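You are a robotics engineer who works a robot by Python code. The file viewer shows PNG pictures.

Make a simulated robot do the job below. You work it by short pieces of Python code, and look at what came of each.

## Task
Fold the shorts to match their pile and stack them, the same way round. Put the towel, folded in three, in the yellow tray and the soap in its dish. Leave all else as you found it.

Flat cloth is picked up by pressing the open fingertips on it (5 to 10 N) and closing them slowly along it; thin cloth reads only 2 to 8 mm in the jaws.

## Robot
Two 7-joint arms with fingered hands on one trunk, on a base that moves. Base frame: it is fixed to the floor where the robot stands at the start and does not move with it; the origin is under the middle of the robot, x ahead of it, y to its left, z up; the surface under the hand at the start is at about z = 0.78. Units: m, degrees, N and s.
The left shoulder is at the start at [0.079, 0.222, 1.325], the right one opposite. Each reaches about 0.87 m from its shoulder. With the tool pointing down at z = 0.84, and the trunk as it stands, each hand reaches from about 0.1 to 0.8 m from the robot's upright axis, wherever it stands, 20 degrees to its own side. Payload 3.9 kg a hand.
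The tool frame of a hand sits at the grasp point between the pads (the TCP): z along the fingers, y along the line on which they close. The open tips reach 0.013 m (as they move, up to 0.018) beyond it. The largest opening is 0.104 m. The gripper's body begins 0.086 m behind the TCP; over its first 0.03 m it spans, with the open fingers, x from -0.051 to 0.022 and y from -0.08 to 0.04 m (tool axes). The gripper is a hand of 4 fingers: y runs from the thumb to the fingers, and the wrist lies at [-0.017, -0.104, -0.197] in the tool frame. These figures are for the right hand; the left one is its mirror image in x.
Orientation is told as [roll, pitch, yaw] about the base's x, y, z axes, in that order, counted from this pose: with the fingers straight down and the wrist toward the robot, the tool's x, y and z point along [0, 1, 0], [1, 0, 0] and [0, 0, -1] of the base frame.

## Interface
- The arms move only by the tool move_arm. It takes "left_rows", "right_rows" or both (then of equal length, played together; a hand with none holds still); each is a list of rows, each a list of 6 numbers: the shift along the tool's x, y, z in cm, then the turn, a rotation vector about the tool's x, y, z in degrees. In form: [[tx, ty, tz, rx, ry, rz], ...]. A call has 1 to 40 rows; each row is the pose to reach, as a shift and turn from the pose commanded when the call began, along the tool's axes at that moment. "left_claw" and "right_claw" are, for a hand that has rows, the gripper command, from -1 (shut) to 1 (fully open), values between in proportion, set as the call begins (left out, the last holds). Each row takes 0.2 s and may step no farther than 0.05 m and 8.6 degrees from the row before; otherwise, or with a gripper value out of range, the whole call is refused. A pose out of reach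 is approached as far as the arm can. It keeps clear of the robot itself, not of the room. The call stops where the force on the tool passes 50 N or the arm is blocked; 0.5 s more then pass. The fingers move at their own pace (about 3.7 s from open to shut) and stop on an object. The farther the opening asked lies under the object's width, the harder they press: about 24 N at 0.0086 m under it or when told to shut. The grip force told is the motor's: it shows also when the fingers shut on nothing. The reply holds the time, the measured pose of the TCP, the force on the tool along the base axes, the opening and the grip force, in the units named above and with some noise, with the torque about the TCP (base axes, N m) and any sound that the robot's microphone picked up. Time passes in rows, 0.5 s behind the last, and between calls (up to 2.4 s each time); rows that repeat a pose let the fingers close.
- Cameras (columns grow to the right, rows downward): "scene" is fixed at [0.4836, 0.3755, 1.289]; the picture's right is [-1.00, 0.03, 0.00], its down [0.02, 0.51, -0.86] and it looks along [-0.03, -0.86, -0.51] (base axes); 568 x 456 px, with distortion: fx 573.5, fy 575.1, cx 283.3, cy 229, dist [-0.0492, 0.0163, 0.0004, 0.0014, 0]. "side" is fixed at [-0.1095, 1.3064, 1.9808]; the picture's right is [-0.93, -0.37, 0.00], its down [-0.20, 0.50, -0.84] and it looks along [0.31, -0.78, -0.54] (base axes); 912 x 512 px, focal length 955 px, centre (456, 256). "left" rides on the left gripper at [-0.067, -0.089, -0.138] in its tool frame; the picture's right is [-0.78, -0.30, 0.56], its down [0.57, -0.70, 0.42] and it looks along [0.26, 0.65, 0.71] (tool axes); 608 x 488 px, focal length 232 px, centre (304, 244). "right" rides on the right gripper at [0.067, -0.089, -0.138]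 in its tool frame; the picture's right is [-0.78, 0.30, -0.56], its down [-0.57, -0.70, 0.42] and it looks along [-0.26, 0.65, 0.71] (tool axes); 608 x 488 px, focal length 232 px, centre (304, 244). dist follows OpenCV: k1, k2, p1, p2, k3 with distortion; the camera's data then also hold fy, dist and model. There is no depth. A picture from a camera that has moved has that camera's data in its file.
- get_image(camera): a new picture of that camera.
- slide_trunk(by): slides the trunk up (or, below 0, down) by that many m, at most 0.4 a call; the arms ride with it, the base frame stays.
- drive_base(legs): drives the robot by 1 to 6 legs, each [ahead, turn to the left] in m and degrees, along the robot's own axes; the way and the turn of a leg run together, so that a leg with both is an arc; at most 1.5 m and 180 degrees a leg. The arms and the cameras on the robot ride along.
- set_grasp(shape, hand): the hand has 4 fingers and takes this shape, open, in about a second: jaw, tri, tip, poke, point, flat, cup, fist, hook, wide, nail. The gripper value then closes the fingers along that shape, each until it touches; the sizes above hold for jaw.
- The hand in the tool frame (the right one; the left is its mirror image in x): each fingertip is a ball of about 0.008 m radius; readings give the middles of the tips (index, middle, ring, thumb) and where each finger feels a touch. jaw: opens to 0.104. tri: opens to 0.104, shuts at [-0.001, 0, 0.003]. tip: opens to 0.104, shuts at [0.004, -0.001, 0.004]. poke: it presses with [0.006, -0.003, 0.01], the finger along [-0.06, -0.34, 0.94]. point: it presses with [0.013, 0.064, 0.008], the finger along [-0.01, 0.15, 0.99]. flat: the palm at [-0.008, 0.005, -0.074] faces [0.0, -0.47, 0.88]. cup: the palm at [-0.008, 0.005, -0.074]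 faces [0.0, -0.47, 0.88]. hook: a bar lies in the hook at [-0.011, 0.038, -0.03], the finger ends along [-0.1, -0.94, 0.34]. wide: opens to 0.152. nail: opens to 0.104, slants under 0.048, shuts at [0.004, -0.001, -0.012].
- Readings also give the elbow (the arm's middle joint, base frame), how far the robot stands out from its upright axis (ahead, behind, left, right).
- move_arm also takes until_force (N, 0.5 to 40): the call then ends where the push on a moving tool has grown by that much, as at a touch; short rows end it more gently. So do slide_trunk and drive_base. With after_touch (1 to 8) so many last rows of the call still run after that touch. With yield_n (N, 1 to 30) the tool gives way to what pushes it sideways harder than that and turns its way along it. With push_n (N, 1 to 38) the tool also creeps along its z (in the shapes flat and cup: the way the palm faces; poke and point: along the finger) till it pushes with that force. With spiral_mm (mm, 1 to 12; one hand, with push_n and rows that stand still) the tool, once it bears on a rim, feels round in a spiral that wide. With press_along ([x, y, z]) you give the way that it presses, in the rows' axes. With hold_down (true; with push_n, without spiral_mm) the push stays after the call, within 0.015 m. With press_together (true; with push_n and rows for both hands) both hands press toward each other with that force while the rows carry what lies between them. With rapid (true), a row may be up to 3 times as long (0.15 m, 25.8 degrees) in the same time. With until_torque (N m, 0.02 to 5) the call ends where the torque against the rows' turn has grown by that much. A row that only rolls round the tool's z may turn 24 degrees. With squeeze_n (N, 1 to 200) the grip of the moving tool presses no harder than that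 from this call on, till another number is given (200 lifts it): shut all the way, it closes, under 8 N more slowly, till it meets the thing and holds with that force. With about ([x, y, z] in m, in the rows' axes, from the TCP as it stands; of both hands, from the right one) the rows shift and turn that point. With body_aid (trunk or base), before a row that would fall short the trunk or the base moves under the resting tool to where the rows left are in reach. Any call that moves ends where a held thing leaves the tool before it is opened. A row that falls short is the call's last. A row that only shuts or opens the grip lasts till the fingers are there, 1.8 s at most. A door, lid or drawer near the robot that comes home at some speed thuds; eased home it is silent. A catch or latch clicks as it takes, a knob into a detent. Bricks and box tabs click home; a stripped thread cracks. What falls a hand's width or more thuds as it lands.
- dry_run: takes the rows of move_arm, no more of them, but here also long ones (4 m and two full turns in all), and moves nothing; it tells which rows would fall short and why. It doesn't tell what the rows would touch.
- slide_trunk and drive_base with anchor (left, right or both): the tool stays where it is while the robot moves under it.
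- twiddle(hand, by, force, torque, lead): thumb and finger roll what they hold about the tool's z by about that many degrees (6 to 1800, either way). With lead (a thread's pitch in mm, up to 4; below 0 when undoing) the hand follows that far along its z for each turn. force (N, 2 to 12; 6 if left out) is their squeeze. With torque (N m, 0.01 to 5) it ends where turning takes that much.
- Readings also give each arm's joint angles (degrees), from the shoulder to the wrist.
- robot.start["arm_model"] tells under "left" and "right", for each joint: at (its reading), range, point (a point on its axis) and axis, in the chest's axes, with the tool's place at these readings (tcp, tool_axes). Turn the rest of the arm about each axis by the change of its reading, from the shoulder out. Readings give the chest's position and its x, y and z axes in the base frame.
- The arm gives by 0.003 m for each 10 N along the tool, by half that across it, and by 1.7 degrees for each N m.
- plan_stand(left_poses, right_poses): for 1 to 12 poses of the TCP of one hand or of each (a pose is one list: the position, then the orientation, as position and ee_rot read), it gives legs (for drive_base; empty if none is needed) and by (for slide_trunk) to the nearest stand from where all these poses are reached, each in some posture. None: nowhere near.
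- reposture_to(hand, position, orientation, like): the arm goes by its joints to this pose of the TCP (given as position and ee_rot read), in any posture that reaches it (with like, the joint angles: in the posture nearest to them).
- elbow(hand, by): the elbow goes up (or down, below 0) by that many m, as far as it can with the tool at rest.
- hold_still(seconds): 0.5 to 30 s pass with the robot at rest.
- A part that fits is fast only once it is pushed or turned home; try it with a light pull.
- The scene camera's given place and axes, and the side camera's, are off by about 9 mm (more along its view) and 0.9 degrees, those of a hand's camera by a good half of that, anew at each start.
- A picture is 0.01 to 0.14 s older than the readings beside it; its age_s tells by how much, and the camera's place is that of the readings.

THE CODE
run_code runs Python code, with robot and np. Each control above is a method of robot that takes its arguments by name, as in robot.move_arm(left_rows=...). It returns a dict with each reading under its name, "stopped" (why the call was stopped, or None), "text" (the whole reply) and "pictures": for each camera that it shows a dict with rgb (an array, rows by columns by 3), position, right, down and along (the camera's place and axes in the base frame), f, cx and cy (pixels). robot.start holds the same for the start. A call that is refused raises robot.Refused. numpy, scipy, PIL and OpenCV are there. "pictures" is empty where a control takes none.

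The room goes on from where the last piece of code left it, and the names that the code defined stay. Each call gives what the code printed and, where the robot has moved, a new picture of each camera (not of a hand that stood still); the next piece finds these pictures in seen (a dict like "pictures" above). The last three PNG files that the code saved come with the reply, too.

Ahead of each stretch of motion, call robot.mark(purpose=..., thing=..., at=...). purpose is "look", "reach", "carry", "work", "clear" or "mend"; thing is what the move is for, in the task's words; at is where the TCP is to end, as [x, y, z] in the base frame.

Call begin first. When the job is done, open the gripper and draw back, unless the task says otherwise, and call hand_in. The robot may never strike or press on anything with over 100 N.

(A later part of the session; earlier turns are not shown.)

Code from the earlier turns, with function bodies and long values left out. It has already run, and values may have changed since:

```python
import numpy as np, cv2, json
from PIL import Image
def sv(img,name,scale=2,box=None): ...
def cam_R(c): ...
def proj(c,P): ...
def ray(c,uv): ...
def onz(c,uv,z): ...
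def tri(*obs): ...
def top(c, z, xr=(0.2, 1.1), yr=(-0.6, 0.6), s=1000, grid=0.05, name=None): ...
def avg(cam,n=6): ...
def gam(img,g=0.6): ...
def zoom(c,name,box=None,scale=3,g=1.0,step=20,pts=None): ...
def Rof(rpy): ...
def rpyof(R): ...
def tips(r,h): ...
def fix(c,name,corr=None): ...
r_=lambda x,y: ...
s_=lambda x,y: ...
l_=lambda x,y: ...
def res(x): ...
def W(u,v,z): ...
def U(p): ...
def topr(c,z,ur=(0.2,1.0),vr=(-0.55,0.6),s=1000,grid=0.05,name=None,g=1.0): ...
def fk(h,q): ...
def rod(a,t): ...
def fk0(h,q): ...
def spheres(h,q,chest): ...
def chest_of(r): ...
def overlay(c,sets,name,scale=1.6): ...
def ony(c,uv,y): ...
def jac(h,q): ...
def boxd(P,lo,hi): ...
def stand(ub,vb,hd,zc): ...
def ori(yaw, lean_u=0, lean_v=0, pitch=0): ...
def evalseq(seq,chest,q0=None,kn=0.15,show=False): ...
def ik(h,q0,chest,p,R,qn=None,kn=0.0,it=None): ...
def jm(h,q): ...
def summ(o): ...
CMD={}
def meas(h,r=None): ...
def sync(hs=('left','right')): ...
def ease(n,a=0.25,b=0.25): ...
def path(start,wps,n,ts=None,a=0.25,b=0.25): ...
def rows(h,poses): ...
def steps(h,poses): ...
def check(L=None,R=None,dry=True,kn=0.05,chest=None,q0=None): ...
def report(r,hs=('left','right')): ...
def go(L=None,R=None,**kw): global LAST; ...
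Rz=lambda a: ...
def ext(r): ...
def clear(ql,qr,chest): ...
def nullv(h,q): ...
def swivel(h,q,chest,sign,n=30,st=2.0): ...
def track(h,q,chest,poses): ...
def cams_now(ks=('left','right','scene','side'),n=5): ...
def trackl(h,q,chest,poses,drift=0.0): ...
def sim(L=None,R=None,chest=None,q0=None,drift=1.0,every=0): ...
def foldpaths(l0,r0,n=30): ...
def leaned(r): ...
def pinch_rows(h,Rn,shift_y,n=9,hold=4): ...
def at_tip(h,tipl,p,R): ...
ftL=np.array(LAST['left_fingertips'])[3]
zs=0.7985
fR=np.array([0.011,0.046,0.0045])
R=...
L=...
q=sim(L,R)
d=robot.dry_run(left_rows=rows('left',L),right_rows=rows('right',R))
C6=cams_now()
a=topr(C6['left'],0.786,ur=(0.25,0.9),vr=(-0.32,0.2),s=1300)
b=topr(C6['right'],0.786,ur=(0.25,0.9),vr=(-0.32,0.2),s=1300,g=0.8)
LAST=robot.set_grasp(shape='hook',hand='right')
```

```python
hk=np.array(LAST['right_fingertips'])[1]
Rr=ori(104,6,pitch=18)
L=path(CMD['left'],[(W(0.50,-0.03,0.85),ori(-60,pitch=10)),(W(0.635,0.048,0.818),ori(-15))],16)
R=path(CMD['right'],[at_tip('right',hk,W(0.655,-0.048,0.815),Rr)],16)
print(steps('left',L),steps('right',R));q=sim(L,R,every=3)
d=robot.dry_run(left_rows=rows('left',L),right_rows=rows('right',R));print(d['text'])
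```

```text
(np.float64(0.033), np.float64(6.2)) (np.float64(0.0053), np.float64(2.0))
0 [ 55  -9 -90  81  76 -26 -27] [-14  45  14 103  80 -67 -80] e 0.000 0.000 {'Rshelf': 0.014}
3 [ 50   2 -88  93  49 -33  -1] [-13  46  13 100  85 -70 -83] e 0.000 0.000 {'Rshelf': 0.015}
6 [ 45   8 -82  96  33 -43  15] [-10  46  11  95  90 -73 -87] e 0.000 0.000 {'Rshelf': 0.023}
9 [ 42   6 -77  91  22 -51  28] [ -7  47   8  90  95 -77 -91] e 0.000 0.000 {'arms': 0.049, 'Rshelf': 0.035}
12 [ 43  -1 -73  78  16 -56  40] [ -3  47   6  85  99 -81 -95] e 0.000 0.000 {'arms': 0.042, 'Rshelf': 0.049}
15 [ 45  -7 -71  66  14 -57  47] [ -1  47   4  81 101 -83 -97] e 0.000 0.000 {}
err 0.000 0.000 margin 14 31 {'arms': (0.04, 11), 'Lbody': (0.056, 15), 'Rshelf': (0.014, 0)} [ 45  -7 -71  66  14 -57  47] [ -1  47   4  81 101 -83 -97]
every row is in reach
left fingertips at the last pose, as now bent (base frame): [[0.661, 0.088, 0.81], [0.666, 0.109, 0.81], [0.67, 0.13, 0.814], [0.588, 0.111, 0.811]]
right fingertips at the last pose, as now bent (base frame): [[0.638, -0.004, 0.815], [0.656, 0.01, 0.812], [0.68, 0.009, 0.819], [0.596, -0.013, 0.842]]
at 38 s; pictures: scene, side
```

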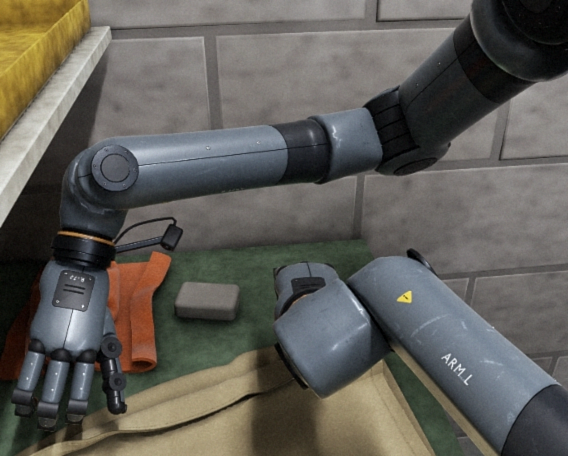

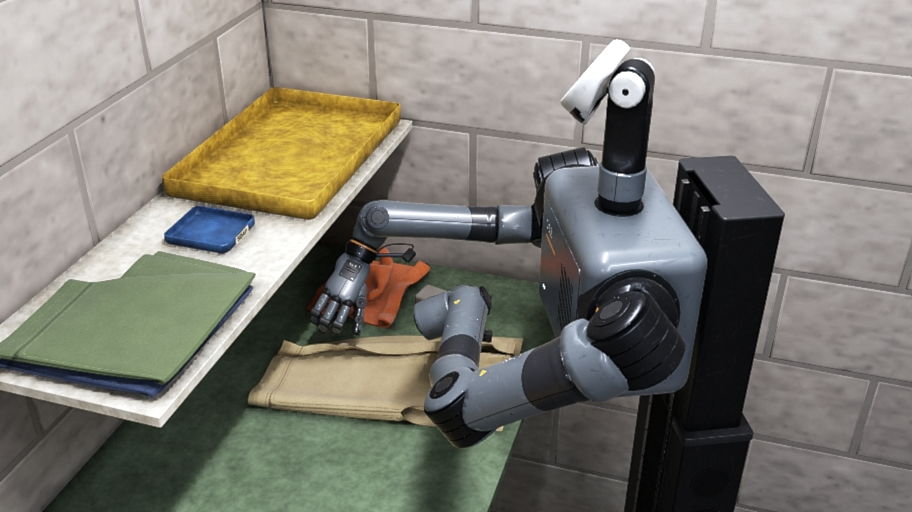

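```python
L=path(CMD['left'],[(W(0.485,-0.005,0.85),ori(-58,pitch=10)),(W(0.635,0.048,0.818),ori(-15))],16)
print(steps('left',L))
r=go(L,R);print(leaned(r))
if r['stopped'] is None:
    L=[(W(0.635,0.048,0.816),ori(-15,pitch=1))]*8
    r=go(L,None,push_n=7,hold_down=True);print(r['left_torque'],U(tips(r,'left')).round(4),U(tips(r,'right')).round(4))
```

```text
(np.float64(0.0361), np.float64(6.2))
t 42.2 stopped: None | base [0.0764, 0.092, 29.9] chest [0.085 0.085 1.243] hd 24.7
left uvz [0.634  0.0483 0.8137] rpy [ -0.3   0.2 -15.2] F [0.0, 0.1, 0.0] gap 0.0592 grip 0.0 q [ 49  -5 -76  66  18 -55  52] elbow [0.28 0.33 1.05]
right uvz [ 0.6551 -0.0863  0.7927] rpy [ -6.1 -16.  105.9] F [0.3, 0.4, -0.1] gap 0.04 grip 0.0 q [  0  43   8  82  96 -86 -96] elbow [ 0.35 -0.26  1.03]
{'arms': 0.049, 'Rshelf': 0.059}
["left joints allow a turn about the tool's z of: [60.0, -20.0]", "right joints allow a turn about the tool's z of: [130.0, -110.0]", 'stops so far: 1']
[]
t 44.0 stopped: None | base [0.0764, 0.092, 29.9] chest [0.085 0.085 1.243] hd 24.7
left uvz [0.6333 0.0477 0.7969] rpy [ -0.2  -0.7 -15.2] F [0.4, -0.1, 4.5] gap 0.0589 grip 0.1 q [ 48  -6 -78  64  16 -52  53] elbow [0.28 0.32 1.05]
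{'arms': 0.049, 'Rshelf': 0.059}
['left_mean force: [0.26, -0.13, 1.91]', 'left_still pressing with: 7', 'right_mean force: [0.31, 0.15, -0.02]', "left joints allow a turn about the tool's z of: [60.0, -10.0]", 'stops so far: 1']
[0.0, 0.15, 0.01] [[0.6669 0.0279 0.7933]
 [0.6727 0.0477 0.7936]
 [0.6787 0.0686 0.7977]
 [0.5962 0.058  0.7937]] [[ 0.6354 -0.0626  0.8166]
 [ 0.6547 -0.0522  0.8142]
 [ 0.6778 -0.0533  0.8198]
 [ 0.5933 -0.0658  0.8392]]
at 44 s; pictures: scene, right, left, side
```

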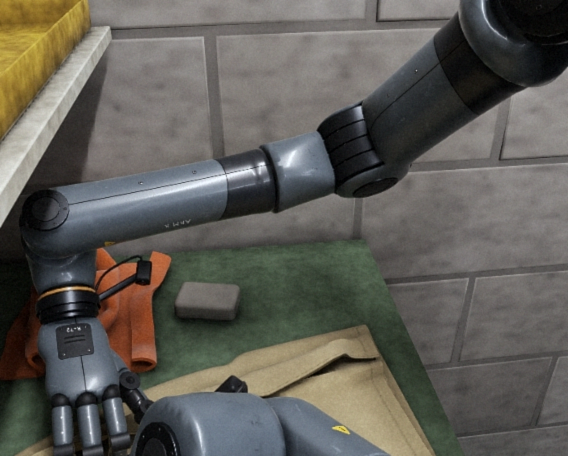

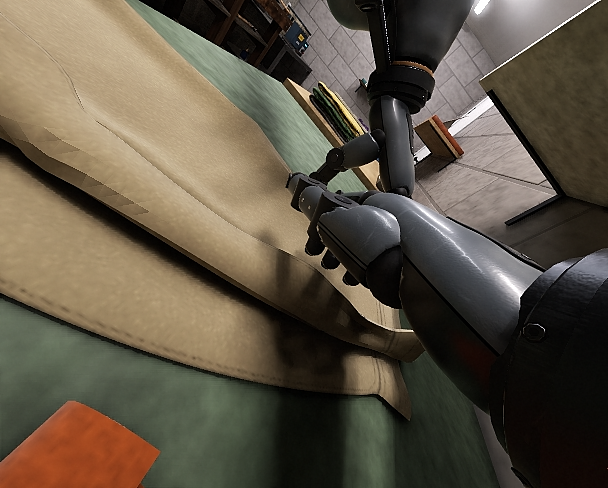

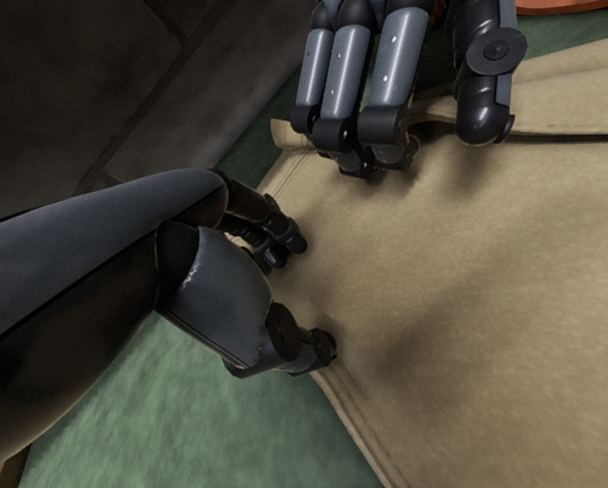

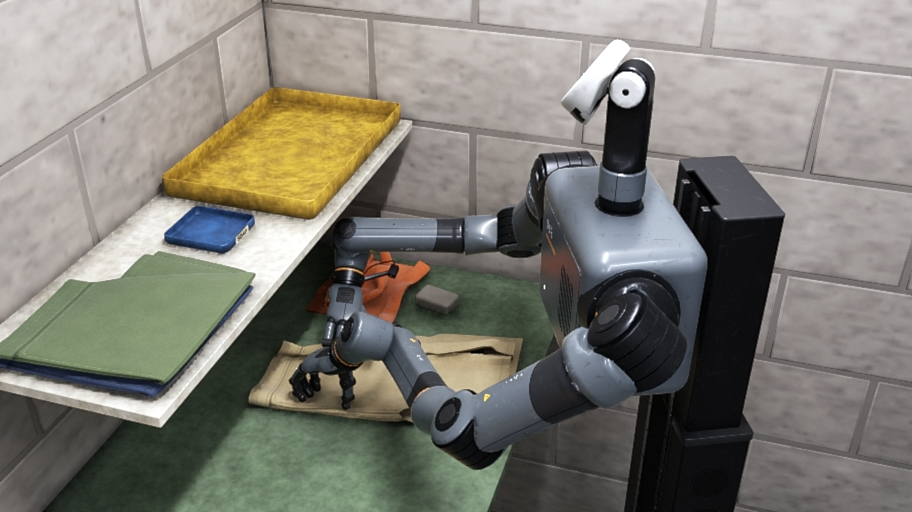

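```python
zr=0.7968
R=path(CMD['right'],[at_tip('right',hk,W(0.654,-0.046,zr+0.002),Rr),at_tip('right',hk,W(0.658,-0.06,zr),Rr),at_tip('right',hk,W(0.679,-0.135,zr-0.001),Rr),at_tip('right',hk,W(0.680,-0.155,zr+0.03),ori(104,6,pitch=14))],20,ts=[0.2,0.33,0.83,1],a=0.12,b=0.12)
print(steps('right',R));q=sim(None,R)
r=go(None,R);print(leaned(r),r['left_contact_force'])
```

```text
(np.float64(0.014), np.float64(1.5))
err 0.000 0.000 margin 17 22 {'arms': (0.047, 2), 'Rshelf': (0.035, 19)} [ 48  -6 -78  64  16 -52  53] [   3   55    6   66  103  -91 -107]
t 48.9 stopped: None | base [0.0764, 0.092, 29.9] chest [0.084 0.085 1.243] hd 24.7
right uvz [ 0.6794 -0.1946  0.808 ] rpy [ -5.9 -12.2 105.3] F [0.2, 0.7, -0.1] gap 0.0399 grip 0.0 q [   4   50   12   66   97  -94 -106] elbow [ 0.38 -0.27  1.07]
{'Rshelf': 0.037}
['left_still pressing with: 7', "right joints allow a turn about the tool's z of: [310.0, -90.0]", 'stops so far: 1']
[] [-0.7, -0.6, 6.6]
at 49 s; pictures: scene, right, left, side
```

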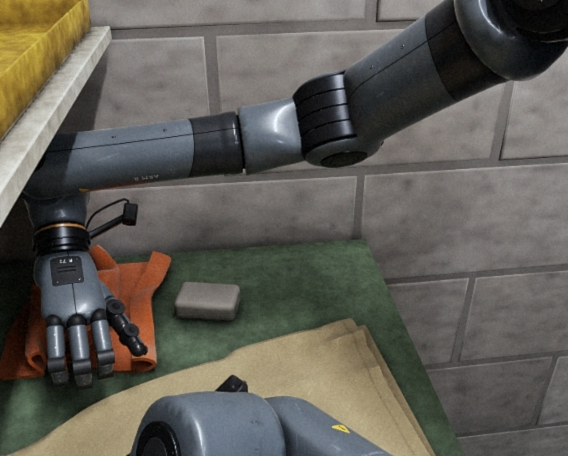

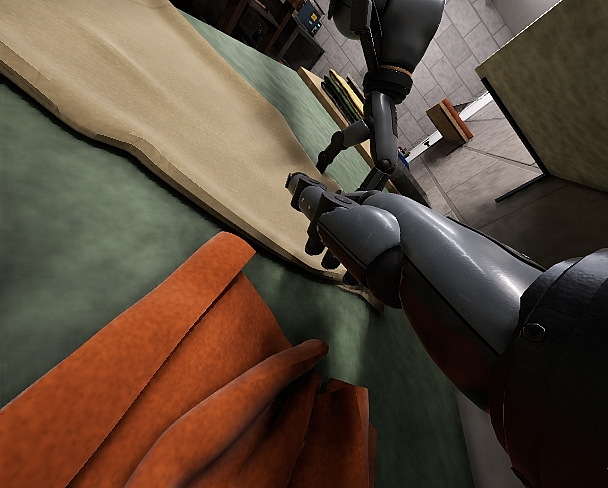

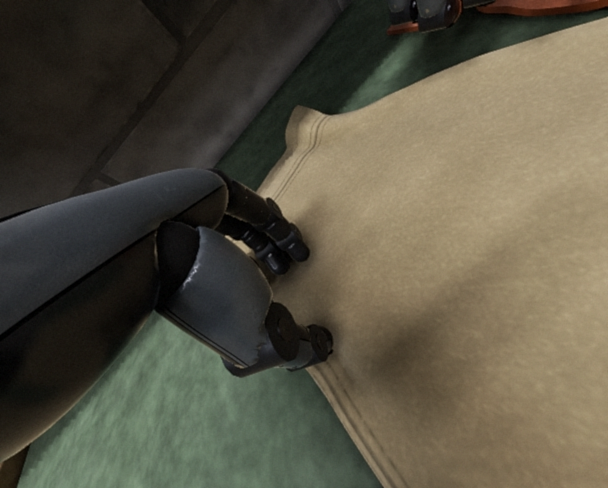

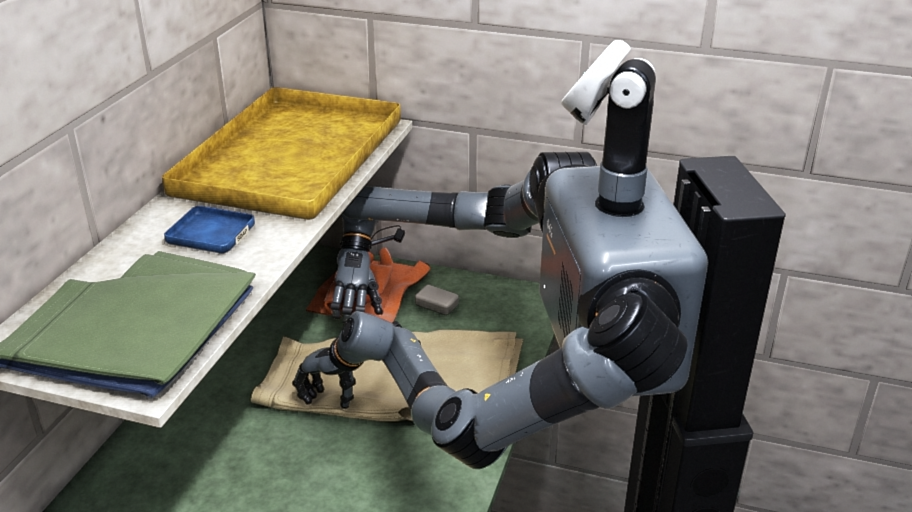

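```python
C7=cams_now()
a=topr(C7['side'],0.786,ur=(0.25,0.9),vr=(-0.32,0.2),s=1300);b=topr(C7['scene'],0.786,ur=(0.25,0.9),vr=(-0.32,0.2),s=1300)
Image.fromarray(np.hstack([a,b])).save('a.png')
a=topr(C7['left'],0.786,ur=(0.25,0.9),vr=(-0.32,0.2),s=1300);b=topr(C7['right'],0.786,ur=(0.25,0.9),vr=(-0.32,0.2),s=1300,g=0.8)
Image.fromarray(np.hstack([a,b])).save('b.png')
```

```text
at 49 s; pictures: a.png, b.png
```

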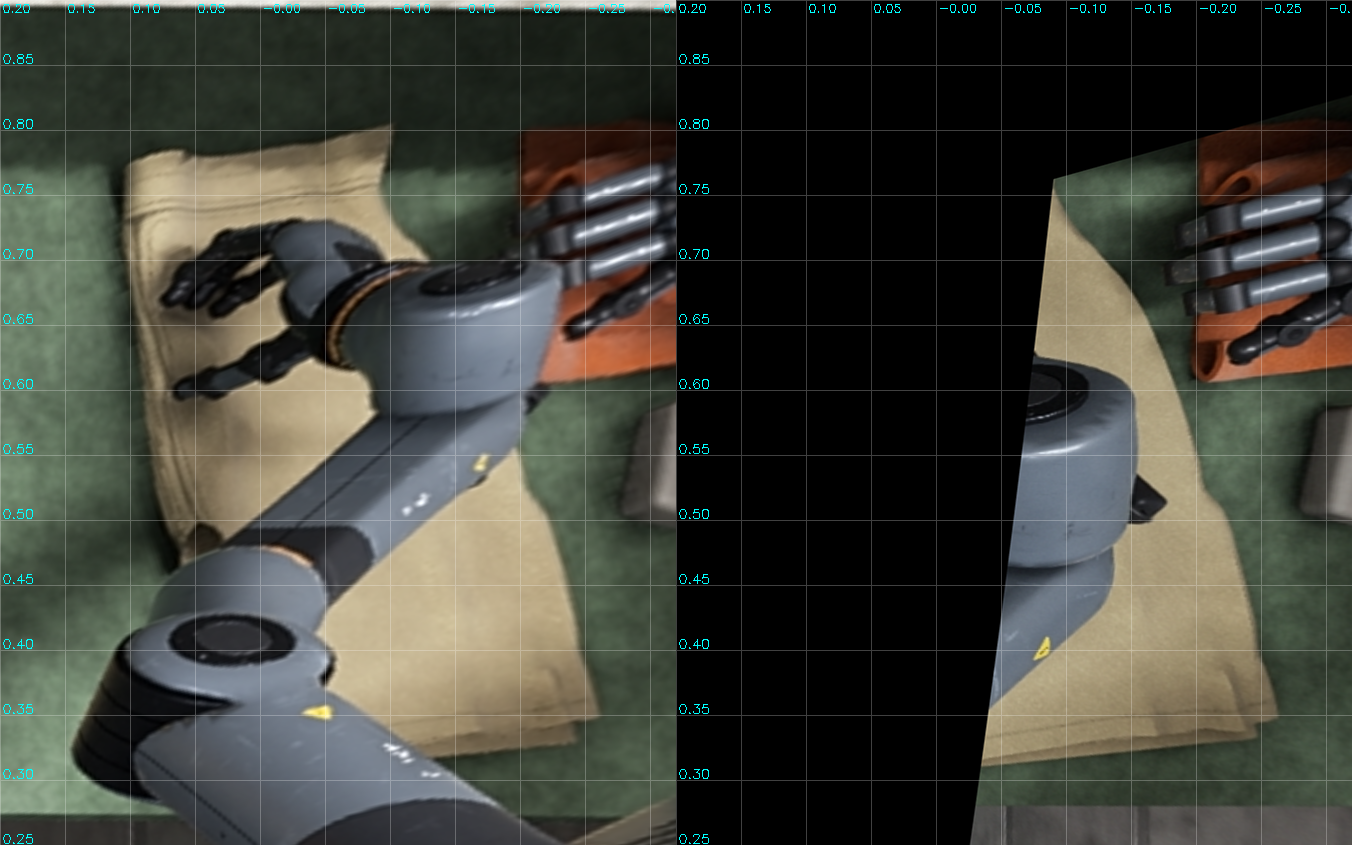

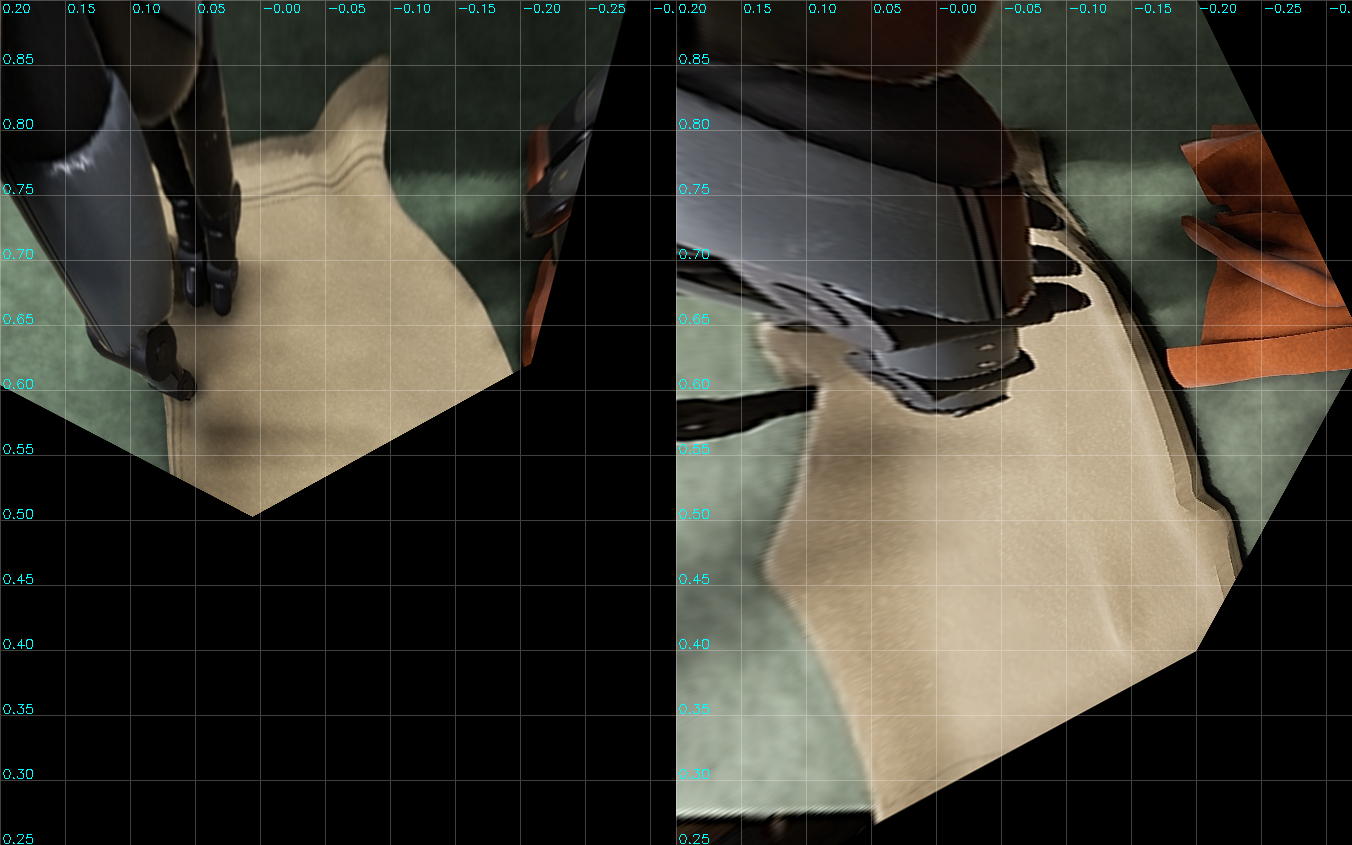

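```python
sync()
gl=(0.522,0.014);gr=(0.542,-0.162)
L=path(CMD['left'],[(W(0.62,0.046,0.825),ori(-13)),(W(*gl,0.835),ori(1))],18,ts=[0.3,1])
R=path(CMD['right'],[(W(0.63,-0.19,0.845),ori(75,6,pitch=8)),(W(*gr,0.835),ori(13))],18,ts=[0.4,1])
print(steps('left',L),steps('right',R));q=sim(L,R,every=3)
d=robot.dry_run(left_rows=rows('left',L),right_rows=rows('right',R));print(d['text'])
```

```text
(np.float64(0.0125), np.float64(1.6)) (np.float64(0.0111), np.float64(7.7))
0 [ 48  -6 -78  63  16 -52  53] [   3   51   12   68   97  -94 -105] e 0.000 0.000 {'Rshelf': 0.035}
3 [ 48  -5 -77  68  16 -56  53] [-10  50  18  83  99 -85 -93] e 0.000 0.000 {'Rshelf': 0.014}
6 [ 48  -3 -77  73  14 -61  56] [-24  47  24 101  95 -71 -76] e 0.000 0.000 {'Rshelf': 0.02}
9 [ 46  -3 -78  77  11 -65  61] [-36  43  24 116  83 -57 -55] e 0.000 0.000 {}
12 [ 43  -3 -80  82   7 -72  67] [-44  36  19 128  57 -48 -24] e 0.000 0.000 {}
15 [ 40  -3 -83  86   2 -78  74] [-45  23  13 134  29 -54   2] e 0.000 0.000 {'arms': 0.029}
err 0.000 0.000 margin 16 9 {'arms': (0.01, 17), 'Lbody': (0.057, 17), 'Rshelf': (0.007, 4)} [ 39  -4 -84  87   1 -80  76] [-45  20  11 135  22 -56   8]
every row is in reach
left fingertips at the last pose, as now bent (base frame): [[0.549, 0.056, 0.827], [0.548, 0.076, 0.827], [0.54, 0.097, 0.831], [0.484, 0.058, 0.828]]
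right fingertips at the last pose, as now bent (base frame): [[0.584, -0.093, 0.851], [0.593, -0.112, 0.845], [0.595, -0.134, 0.85], [0.585, -0.051, 0.876]]
at 49 s; pictures: scene, side
```

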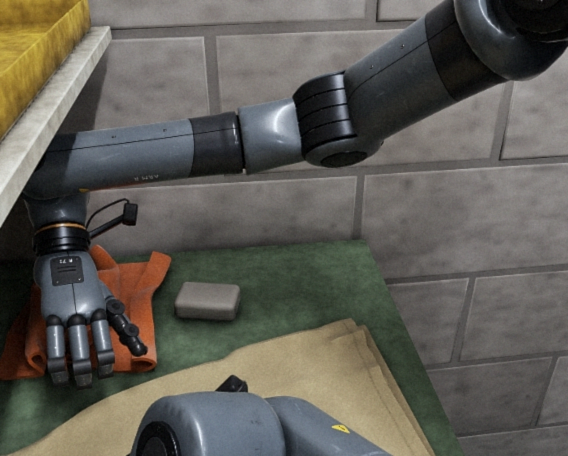

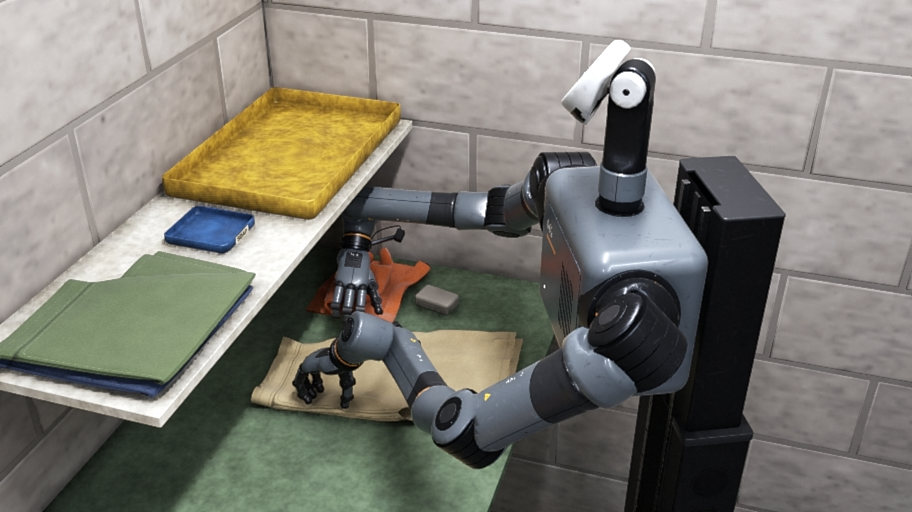

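```python
R=path(CMD['right'],[(W(0.62,-0.19,0.815),ori(80,10,pitch=10)),(W(*gr,0.83),ori(13))],20,ts=[0.36,1])
L=path(CMD['left'],[(W(0.62,0.046,0.825),ori(-13)),(W(*gl,0.83),ori(1))],20,ts=[0.3,1])
print(steps('left',L),steps('right',R));q=sim(L,R)
def pair(u,v,z,yaw=0,pitch=0,half=0.0886,spl=6):
    c=np.array([u,v,z]);d=Rz(yaw)@np.array([0,half,0])
    return (W(*(c+d)),ori(yaw-spl,pitch=pitch)),(W(*(c-d)),ori(yaw+spl,pitch=pitch))
def path2(start,wps,n,**kw): return path(start[0],[w[0] for w in wps],n,**kw),path(start[1],[w[1] for w in wps],n,**kw)
for ub,vb,hd in[(0.085,0.085,24.7),(0.13,0.106,24.7),(0.13,0.106,18)]:
  for zc in(1.42,1.48):
    ch=stand(ub,vb,hd,zc);z0=0.797+zc-1.243;print(ub,vb,hd,zc)
    a,b=path2(pair(0.532,-0.074,z0,7),[pair(0.53,0.05,1.25,5,20),pair(0.60,0.27,1.43,0,40),pair(0.91,0.345,1.42,0,48)],30)
    q2=sim(a,b,ch,q)
    a,b=path2(pair(0.91,0.345,1.42,0,48),[pair(0.70,0.345,1.195,0,48)],20)
    q2=sim(a,b,ch,q2)
```

```text
(np.float64(0.0114), np.float64(1.5)) (np.float64(0.0102), np.float64(7.4))
err 0.000 0.000 margin 16 9 {'arms': (0.01, 19), 'Lbody': (0.057, 19), 'Rshelf': (0.032, 4)} [ 39  -4 -84  86   1 -79  76] [-43  16  11 134  21 -57   4]
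0.085 0.085 24.7 1.42
err 0.000 0.437 margin 5 1 {'arms': (0.011, 0), 'Lshelf': (0.056, 4), 'Lwall': (0.032, 29), 'Lbody': (0.041, 7), 'Rshelf': (0.04, 3), 'Rwall': (0.032, 29), 'Rbody': (-0.044, 14)} [ 87  16 -50  32  71 -14  -3] [ 55   5  -5  70 -38 -53  44]
err 0.000 0.000 margin 19 24 {'arms': (0.026, 19), 'Lshelf': (0.043, 19), 'Lwall': (0.034, 0), 'Rshelf': (0.043, 19), 'Rwall': (0.034, 0), 'Rbody': (0.059, 13)} [ 24  28 -33  94   8 -15  29] [ 11   5 -33  98 -65 -59  71]
0.085 0.085 24.7 1.48
err 0.001 0.247 margin 5 1 {'arms': (-0.007, 13), 'Lshelf': (0.051, 1), 'Lwall': (0.032, 29), 'Lbody': (0.054, 8), 'Rshelf': (0.029, 1), 'Rwall': (0.032, 29), 'Rbody': (-0.006, 13)} [ 86  17 -81  30  55   3  40] [ 49   4  -6  70 -44 -48  50]
err 0.000 0.000 margin 16 24 {'arms': (0.026, 19), 'Lshelf': (0.043, 19), 'Lwall': (0.034, 0), 'Rshelf': (0.043, 19), 'Rwall': (0.034, 0), 'Rbody': (0.057, 11)} [ 22  25 -34  85  -3  -6  36] [  8   5 -33  90 -73 -54  82]
0.13 0.106 24.7 1.42
err 0.024 0.350 margin 1 1 {'arms': (0.011, 0), 'Lshelf': (0.056, 4), 'Lwall': (0.032, 29), 'Lbody': (-0.007, 7), 'Rshelf': (0.045, 3), 'Rwall': (0.032, 29), 'Rbody': (-0.103, 15)} [ 69  19 -33  60  33 -26  18] [ 48   0  -3  85 -39 -58  36]
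err 0.000 0.000 margin 38 20 {'arms': (0.026, 19), 'Lshelf': (0.043, 19), 'Lwall': (0.034, 0), 'Rshelf': (0.043, 19), 'Rwall': (0.034, 0), 'Rbody': (0.047, 10)} [ 15  28 -31 105   5 -19  28] [  2   4 -35 106 -70 -59  69]
0.13 0.106 24.7 1.48
err 0.032 0.260 margin 1 1 {'arms': (0.011, 0), 'Lshelf': (0.051, 1), 'Lwall': (0.032, 29), 'Lbody': (0.008, 8), 'Rshelf': (0.029, 1), 'Rwall': (0.032, 29), 'Rbody': (-0.072, 14)} [ 68  24 -50  59  23 -15  42] [ 41   0  -5  84 -44 -52  42]
err 0.000 0.000 margin 45 21 {'arms': (0.026, 19), 'Lshelf': (0.043, 19), 'Lwall': (0.034, 0), 'Rshelf': (0.043, 19), 'Rwall': (0.034, 0), 'Rbody': (0.047, 8)} [ 14  27 -34  95 -13  -8  44] [ -1   5 -35  99 -77 -54  81]
0.13 0.106 18 1.42
err 0.062 0.391 margin 1 1 {'arms': (0.011, 0), 'Lshelf': (0.056, 4), 'Lwall': (0.032, 29), 'Lbody': (0.005, 7), 'Rshelf': (0.04, 3), 'Rwall': (0.032, 29), 'Rbody': (-0.091, 15)} [ 60  22 -22  71  29 -33  14] [ 53  -1 -11  77 -38 -57  43]
err 0.000 0.000 margin 32 20 {'arms': (0.026, 19), 'Lshelf': (0.043, 19), 'Lwall': (0.034, 0), 'Rshelf': (0.043, 19), 'Rwall': (0.034, 0), 'Rbody': (0.051, 10)} [  7  29 -22 111   8 -21  22] [  9   5 -42 101 -66 -61  71]
0.13 0.106 18 1.48
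err 0.083 0.287 margin 1 1 {'arms': (0.011, 0), 'Lshelf': (0.051, 1), 'Lwall': (0.032, 29), 'Lbody': (0.014, 8), 'Rshelf': (0.029, 1), 'Rwall': (0.032, 29), 'Rbody': (-0.063, 13)} [ 60  33 -43  69  20 -19  41] [ 46  -2 -12  76 -44 -51  48]
err 0.000 0.000 margin 44 20 {'arms': (0.026, 19), 'Lshelf': (0.043, 19), 'Lwall': (0.034, 0), 'Rshelf': (0.043, 19), 'Rwall': (0.034, 0), 'Rbody': (0.048, 9)} [  6  30 -27 100 -15  -8  45] [  5   5 -41  94 -74 -56  82]
at 49 s; pictures: none, as the robot has not moved
```

```python
for ub,vb,hd in[(0.085,0.085,24.7)]:
  for zc in(1.43,1.48):
    ch=stand(ub,vb,hd,zc);z0=0.797+zc-1.243;print(ub,vb,hd,zc)
    a,b=path2(pair(0.532,-0.074,z0,7),[pair(0.555,0.15,1.17,4,5),pair(0.585,0.32,1.38,0,15),pair(0.70,0.345,1.45,0,30),pair(0.915,0.345,1.42,0,48)],30)
    q2=sim(a,b,ch,q,every=5)
    a,b=path2(pair(0.915,0.345,1.42,0,48),[pair(0.70,0.345,1.195,0,48)],20)
    q2=sim(a,b,ch,q2)
d=robot.dry_run(left_rows=rows('left',L),right_rows=rows('right',R));print(d['text'])
if 'every row is in reach' in d['text']:
    robot.mark(purpose='reach',thing='shorts',at=W(*gr,0.797).tolist())
    r=go(L,R,left_claw=0.45);print(leaned(r))
    if r['stopped'] is None:
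        LAST=robot.set_grasp(shape='jaw',hand='right');report(LAST,['right'])
```

```text
0.085 0.085 24.7 1.43
0 [ 38  -3 -87  82   0 -75  78] [-42  15   9 129  19 -53   3] e 0.000 0.000 {'arms': 0.011}
5 [ 40  14 -78 105   5 -80  70] [-36  11  -3 140   1 -67  16] e 0.000 0.000 {'arms': 0.011, 'Lshelf': 0.038, 'Rshelf': 0.018}
10 [ 43  36 -60 125  22 -80  57] [ -9   6 -23 143 -22 -96  27] e 0.000 0.000 {'arms': 0.013}
15 [ 49  53 -35 127  50 -75  40] [  29  -13  -25  124  -40 -114   26] e 0.000 0.005 {'arms': 0.015, 'Rbody': 0.022}
20 [ 61  48 -33 105  51 -61  29] [  51  -11  -13  105  -39 -100   27] e 0.000 0.000 {'arms': 0.022}
25 [ 73  27 -42  63  44 -29  20] [ 52   4  -9  83 -34 -66  39] e 0.000 0.000 {'arms': 0.025}
err 0.002 0.008 margin 11 1 {'arms': (0.011, 0), 'Lshelf': (0.034, 7), 'Lwall': (0.028, 29), 'Lbody': (0.056, 0), 'Rshelf': (0.015, 6), 'Rwall': (0.027, 29), 'Rbody': (0.018, 16)} [ 89  13 -49  26  81 -14 -14] [ 55   9 -10  70 -36 -53  48]
err 0.001 0.000 margin 12 29 {'arms': (0.026, 19), 'Lshelf': (0.043, 19), 'Lwall': (0.029, 0), 'Rshelf': (0.043, 19), 'Rwall': (0.029, 0)} [ 23  27 -32  93   8 -14  27] [ 13   9 -36  97 -63 -62  75]
0.085 0.085 24.7 1.48
0 [ 38  -3 -87  82   0 -75  78] [-42  15   9 129  19 -53   3] e 0.000 0.000 {'arms': 0.011, 'Rshelf': 0.032}
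5 [ 39  16 -79 103   4 -76  70] [-36   9  -5 137  -2 -64  15] e 0.000 0.000 {'arms': 0.011, 'Lshelf': 0.036, 'Rshelf': 0.016}
10 [ 42  40 -64 123  19 -72  59] [-14   1 -25 137 -27 -87  27] e 0.000 0.000 {'arms': 0.013}
15 [ 48  60 -44 127  48 -65  44] [  21  -11  -30  124  -40 -109   30] e 0.000 0.000 {'arms': 0.016, 'Rbody': 0.022}
20 [ 59  53 -41 106  48 -51  35] [ 42  -8 -18 106 -38 -95  31] e 0.000 0.000 {'arms': 0.022}
25 [ 71  29 -49  62  40 -22  28] [ 46   6 -13  83 -35 -63  46] e 0.000 0.000 {'arms': 0.025}
err 0.003 0.000 margin 16 5 {'arms': (0.011, 0), 'Lshelf': (0.036, 6), 'Lwall': (0.03, 29), 'Lbody': (0.056, 0), 'Rshelf': (0.016, 5), 'Rwall': (0.027, 29), 'Rbody': (0.019, 16)} [ 87  16 -74  30  82  -2   8] [ 50  10 -14  69 -38 -51  56]
err 0.002 0.000 margin 16 32 {'arms': (0.025, 0), 'Lshelf': (0.043, 19), 'Lwall': (0.03, 0), 'Rshelf': (0.043, 19), 'Rwall': (0.029, 0)} [ 21  23 -32  87   8  -8  23] [ 12  12 -39  91 -67 -61  85]
every row is in reach
left fingertips at the last pose, as now bent (base frame): [[0.549, 0.056, 0.822], [0.548, 0.076, 0.822], [0.54, 0.097, 0.826], [0.484, 0.058, 0.823]]
right fingertips at the last pose, as now bent (base frame): [[0.584, -0.093, 0.846], [0.593, -0.112, 0.84], [0.595, -0.134, 0.845], [0.585, -0.051, 0.871]]
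t 53.5 stopped: None | base [0.0764, 0.092, 29.9] chest [0.085 0.085 1.244] hd 24.7
left uvz [0.522  0.0151 0.8259] rpy [-0.1 -0.2  1.1] F [0.1, 0.1, 0.1] gap 0.0736 grip 0.0 q [ 47  -1 -90  87   7 -78  84] elbow [0.27 0.35 1.04]
right uvz [ 0.5423 -0.1623  0.8296] rpy [ 0.1  0.  12.9] F [0.5, 0.3, -0.2] gap 0.0399 grip 0.0 q [-42  12  13 134  21 -59   0] elbow [ 0.09 -0.21  1.02]
{'arms': 0.012}
["left joints allow a turn about the tool's z of: [80.0, -20.0]", "right joints allow a turn about the tool's z of: [20.0, -230.0]", 'stops so far: 1']
[]
t 54.4 stopped: None | base [0.0764, 0.092, 29.9] chest [0.085 0.085 1.244] hd 24.7
right uvz [ 0.5422 -0.162   0.8297] rpy [ 0.1  0.  13. ] F [0.4, 0.2, 0.0] gap 0.0958 grip 0.1 q [-42  12  13 134  21 -59   0] elbow [ 0.09 -0.21  1.02]
{'arms': 0.012}
['stops so far: 1']
at 54 s; pictures: scene, right, left, side
```

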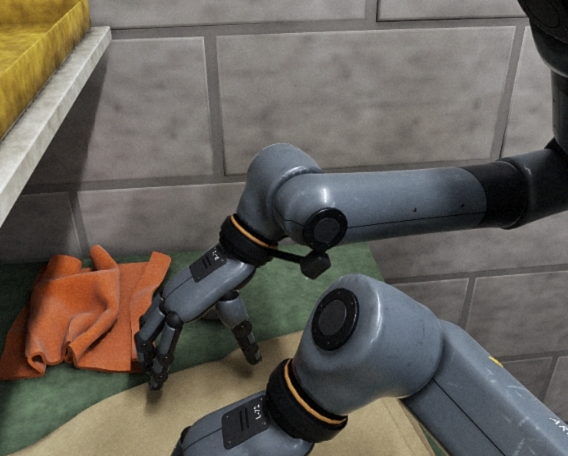

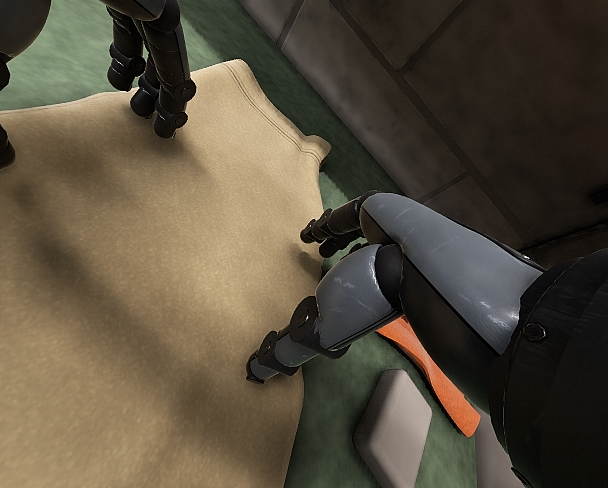

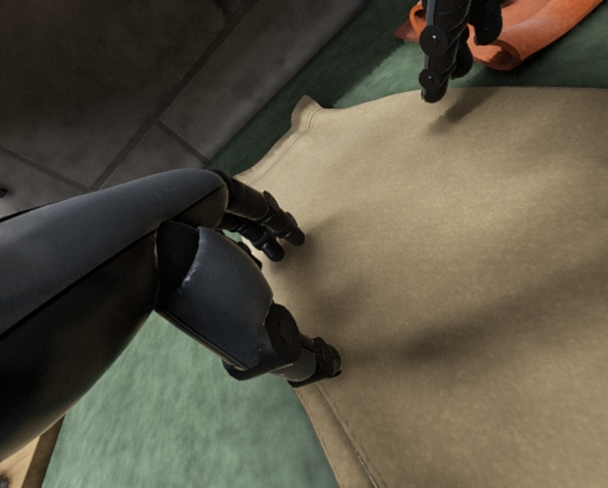

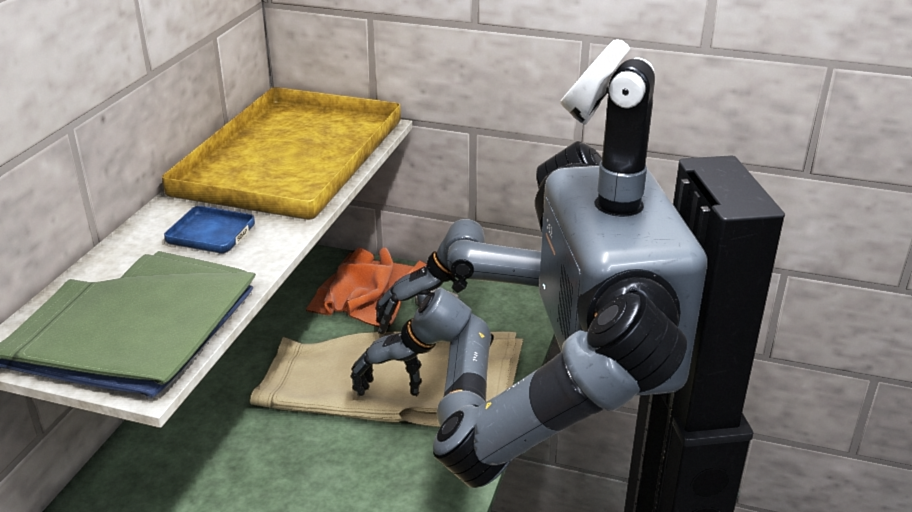

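```python
C8=cams_now()
def topm(c,z,ur,vr,s,pts,g=1.0):
    im=topr(c,z,ur=ur,vr=vr,s=s,g=g)
    for p in pts: cv2.circle(im,(int((vr[1]-p[1])*s),int((ur[1]-p[0])*s)),int(0.008*s),(255,0,255),1)
    return im
tl=U(tips(LAST,'left'));tr_=U(CMD['right'][0]+(np.array(LAST['left_fingertips'])*[-1,1,1])@CMD['right'][1].T);pts=np.vstack([tl,tr_]);print(pts.round(3))
k=dict(ur=(0.28,0.85),vr=(-0.3,0.15),s=1400,pts=pts)
Image.fromarray(np.hstack([topm(C8['left'],0.786,**k),topm(C8['right'],0.786,**k)])).save('a.png')
Image.fromarray(np.hstack([topm(C8['side'],0.786,**k),topm(C8['scene'],0.786,**k)])).save('b.png')
```

```text
[[ 0.568  0.005  0.822]
 [ 0.567  0.027  0.822]
 [ 0.568  0.05   0.827]
 [ 0.475  0.014  0.823]
 [ 0.584 -0.141  0.826]
 [ 0.589 -0.163  0.826]
 [ 0.595 -0.185  0.83 ]
 [ 0.496 -0.172  0.827]]
at 55 s; pictures: a.png, b.png
```

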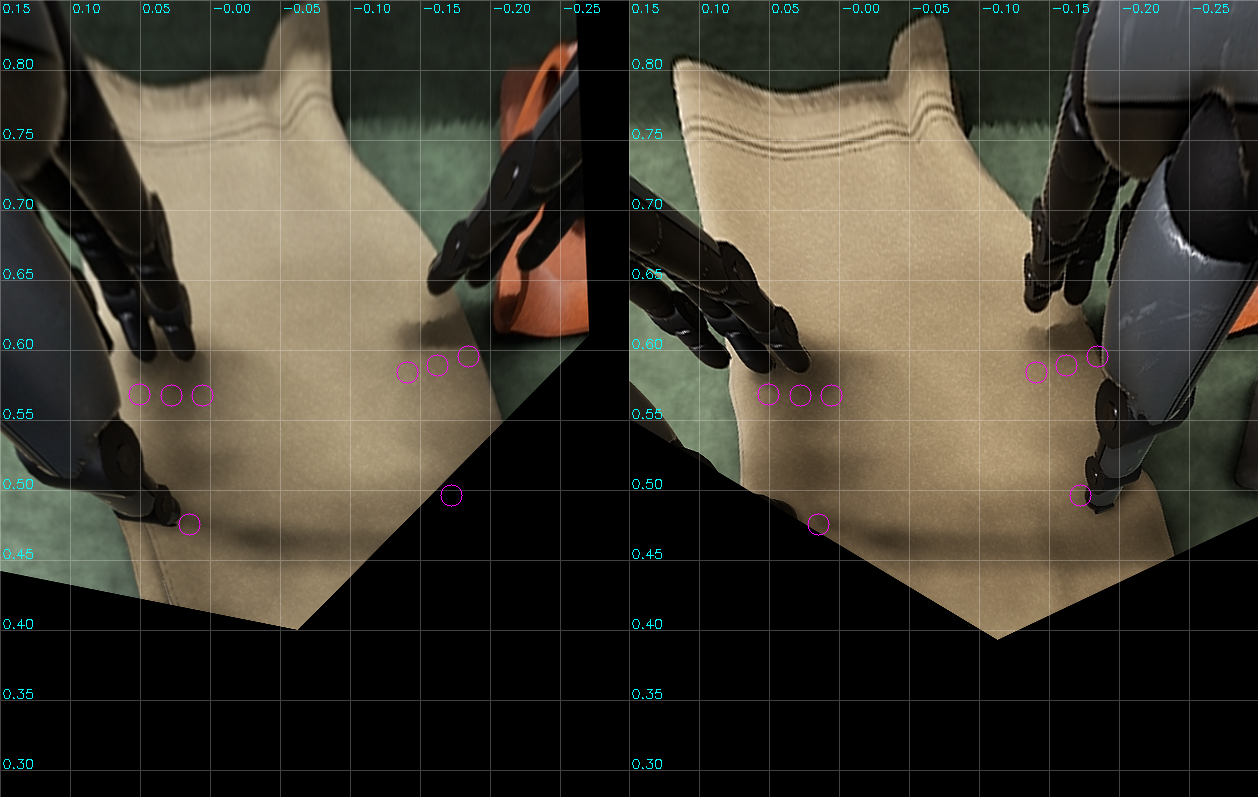

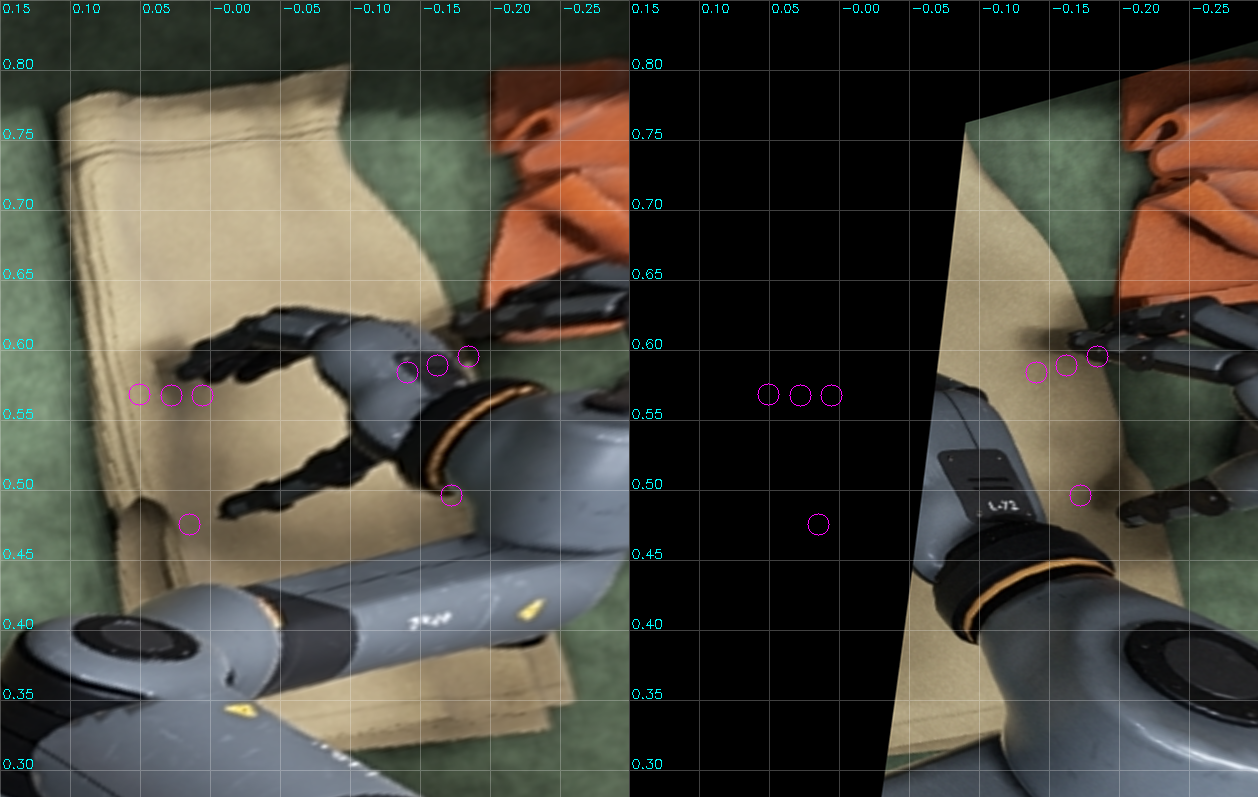

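```python
L=path(CMD['left'],[(W(0.521,0.017,0.813),ori(1,pitch=1.2))],5);R=path(CMD['right'],[(W(0.541,-0.159,0.810),ori(13,pitch=0.3))],5)
L+=[L[-1]]*7;R+=[R[-1]]*7
r=go(L,R,push_n=8,right_claw=0.45);print(r['left_torque'],r['right_torque'])
if r['stopped'] is None and min(r['left_contact_force'][2],r['right_contact_force'][2])>4:
    robot.mark(purpose='work',thing='shorts',at=W(0.541,-0.159,0.797).tolist())
    L=[CMD['left']]*15;R=[CMD['right']]*15
    r=go(L,R,push_n=8,left_claw=-1,right_claw=-1);print(r['left_fingertips'],r['right_fingertips'])
```

```text
t 57.4 stopped: None | base [0.0764, 0.092, 29.9] chest [0.083 0.085 1.244] hd 24.7
left uvz [0.5208 0.0183 0.7956] rpy [-0.1 -1.2  1. ] F [0.7, 0.7, 7.9] gap 0.0742 grip 0.0 q [ 45  -2 -92  83   4 -74  86] elbow [0.26 0.34 1.03]
right uvz [ 0.5414 -0.1588  0.7945] rpy [-0.2 -0.4 12.9] F [0.8, -0.9, 8.6] gap 0.0753 grip 0.1 q [-41  10  10 128  19 -54  -1] elbow [ 0.09 -0.2   1.01]
{'arms': 0.012}
['left_mean force: [0.31, 0.89, 8.32]', 'right_mean force: [0.36, -0.43, 4.4]', "left joints allow a turn about the tool's z of: [70.0, -20.0]", "right joints allow a turn about the tool's z of: [20.0, -230.0]", 'stops so far: 1']
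[0.02, 0.21, -0.07] [-0.08, 0.21, 0.0]
t 64.0 stopped: None | base [0.0764, 0.092, 29.9] chest [0.083 0.086 1.244] hd 24.7
left uvz [0.5202 0.0158 0.7972] rpy [-0.3 -1.3  1. ] F [-0.4, -2.8, 7.2] gap 0.0 grip 23.9 q [ 44  -2 -92  83   4 -74  86] elbow [0.26 0.34 1.03]
right uvz [ 0.5415 -0.1572  0.7954] rpy [ 0.  -0.5 13. ] F [0.0, 2.9, 8.7] gap 0.0 grip 24.4 q [-41  10  10 129  19 -54  -1] elbow [ 0.09 -0.2   1.01]
{'arms': 0.009}
['left_mean force: [-0.32, -3.3, 7.94]', 'right_mean force: [-0.06, 2.76, 7.92]', "left joints allow a turn about the tool's z of: [70.0, -20.0]", "right joints allow a turn about the tool's z of: [20.0, -230.0]", 'stops so far: 1']
[[-0.0061, 0.0016, 0.0032], [0.0102, 0.0019, 0.0043], [0.0305, 0.0017, 0.0015], [-0.0001, -0.0186, 0.0025]] [[0.007, 0.0025, 0.0044], [-0.0111, 0.0044, 0.0041], [-0.0304, 0.0007, 0.0008], [-0.0007, -0.0184, 0.0033]]
at 64 s; pictures: scene, right, left, side
```

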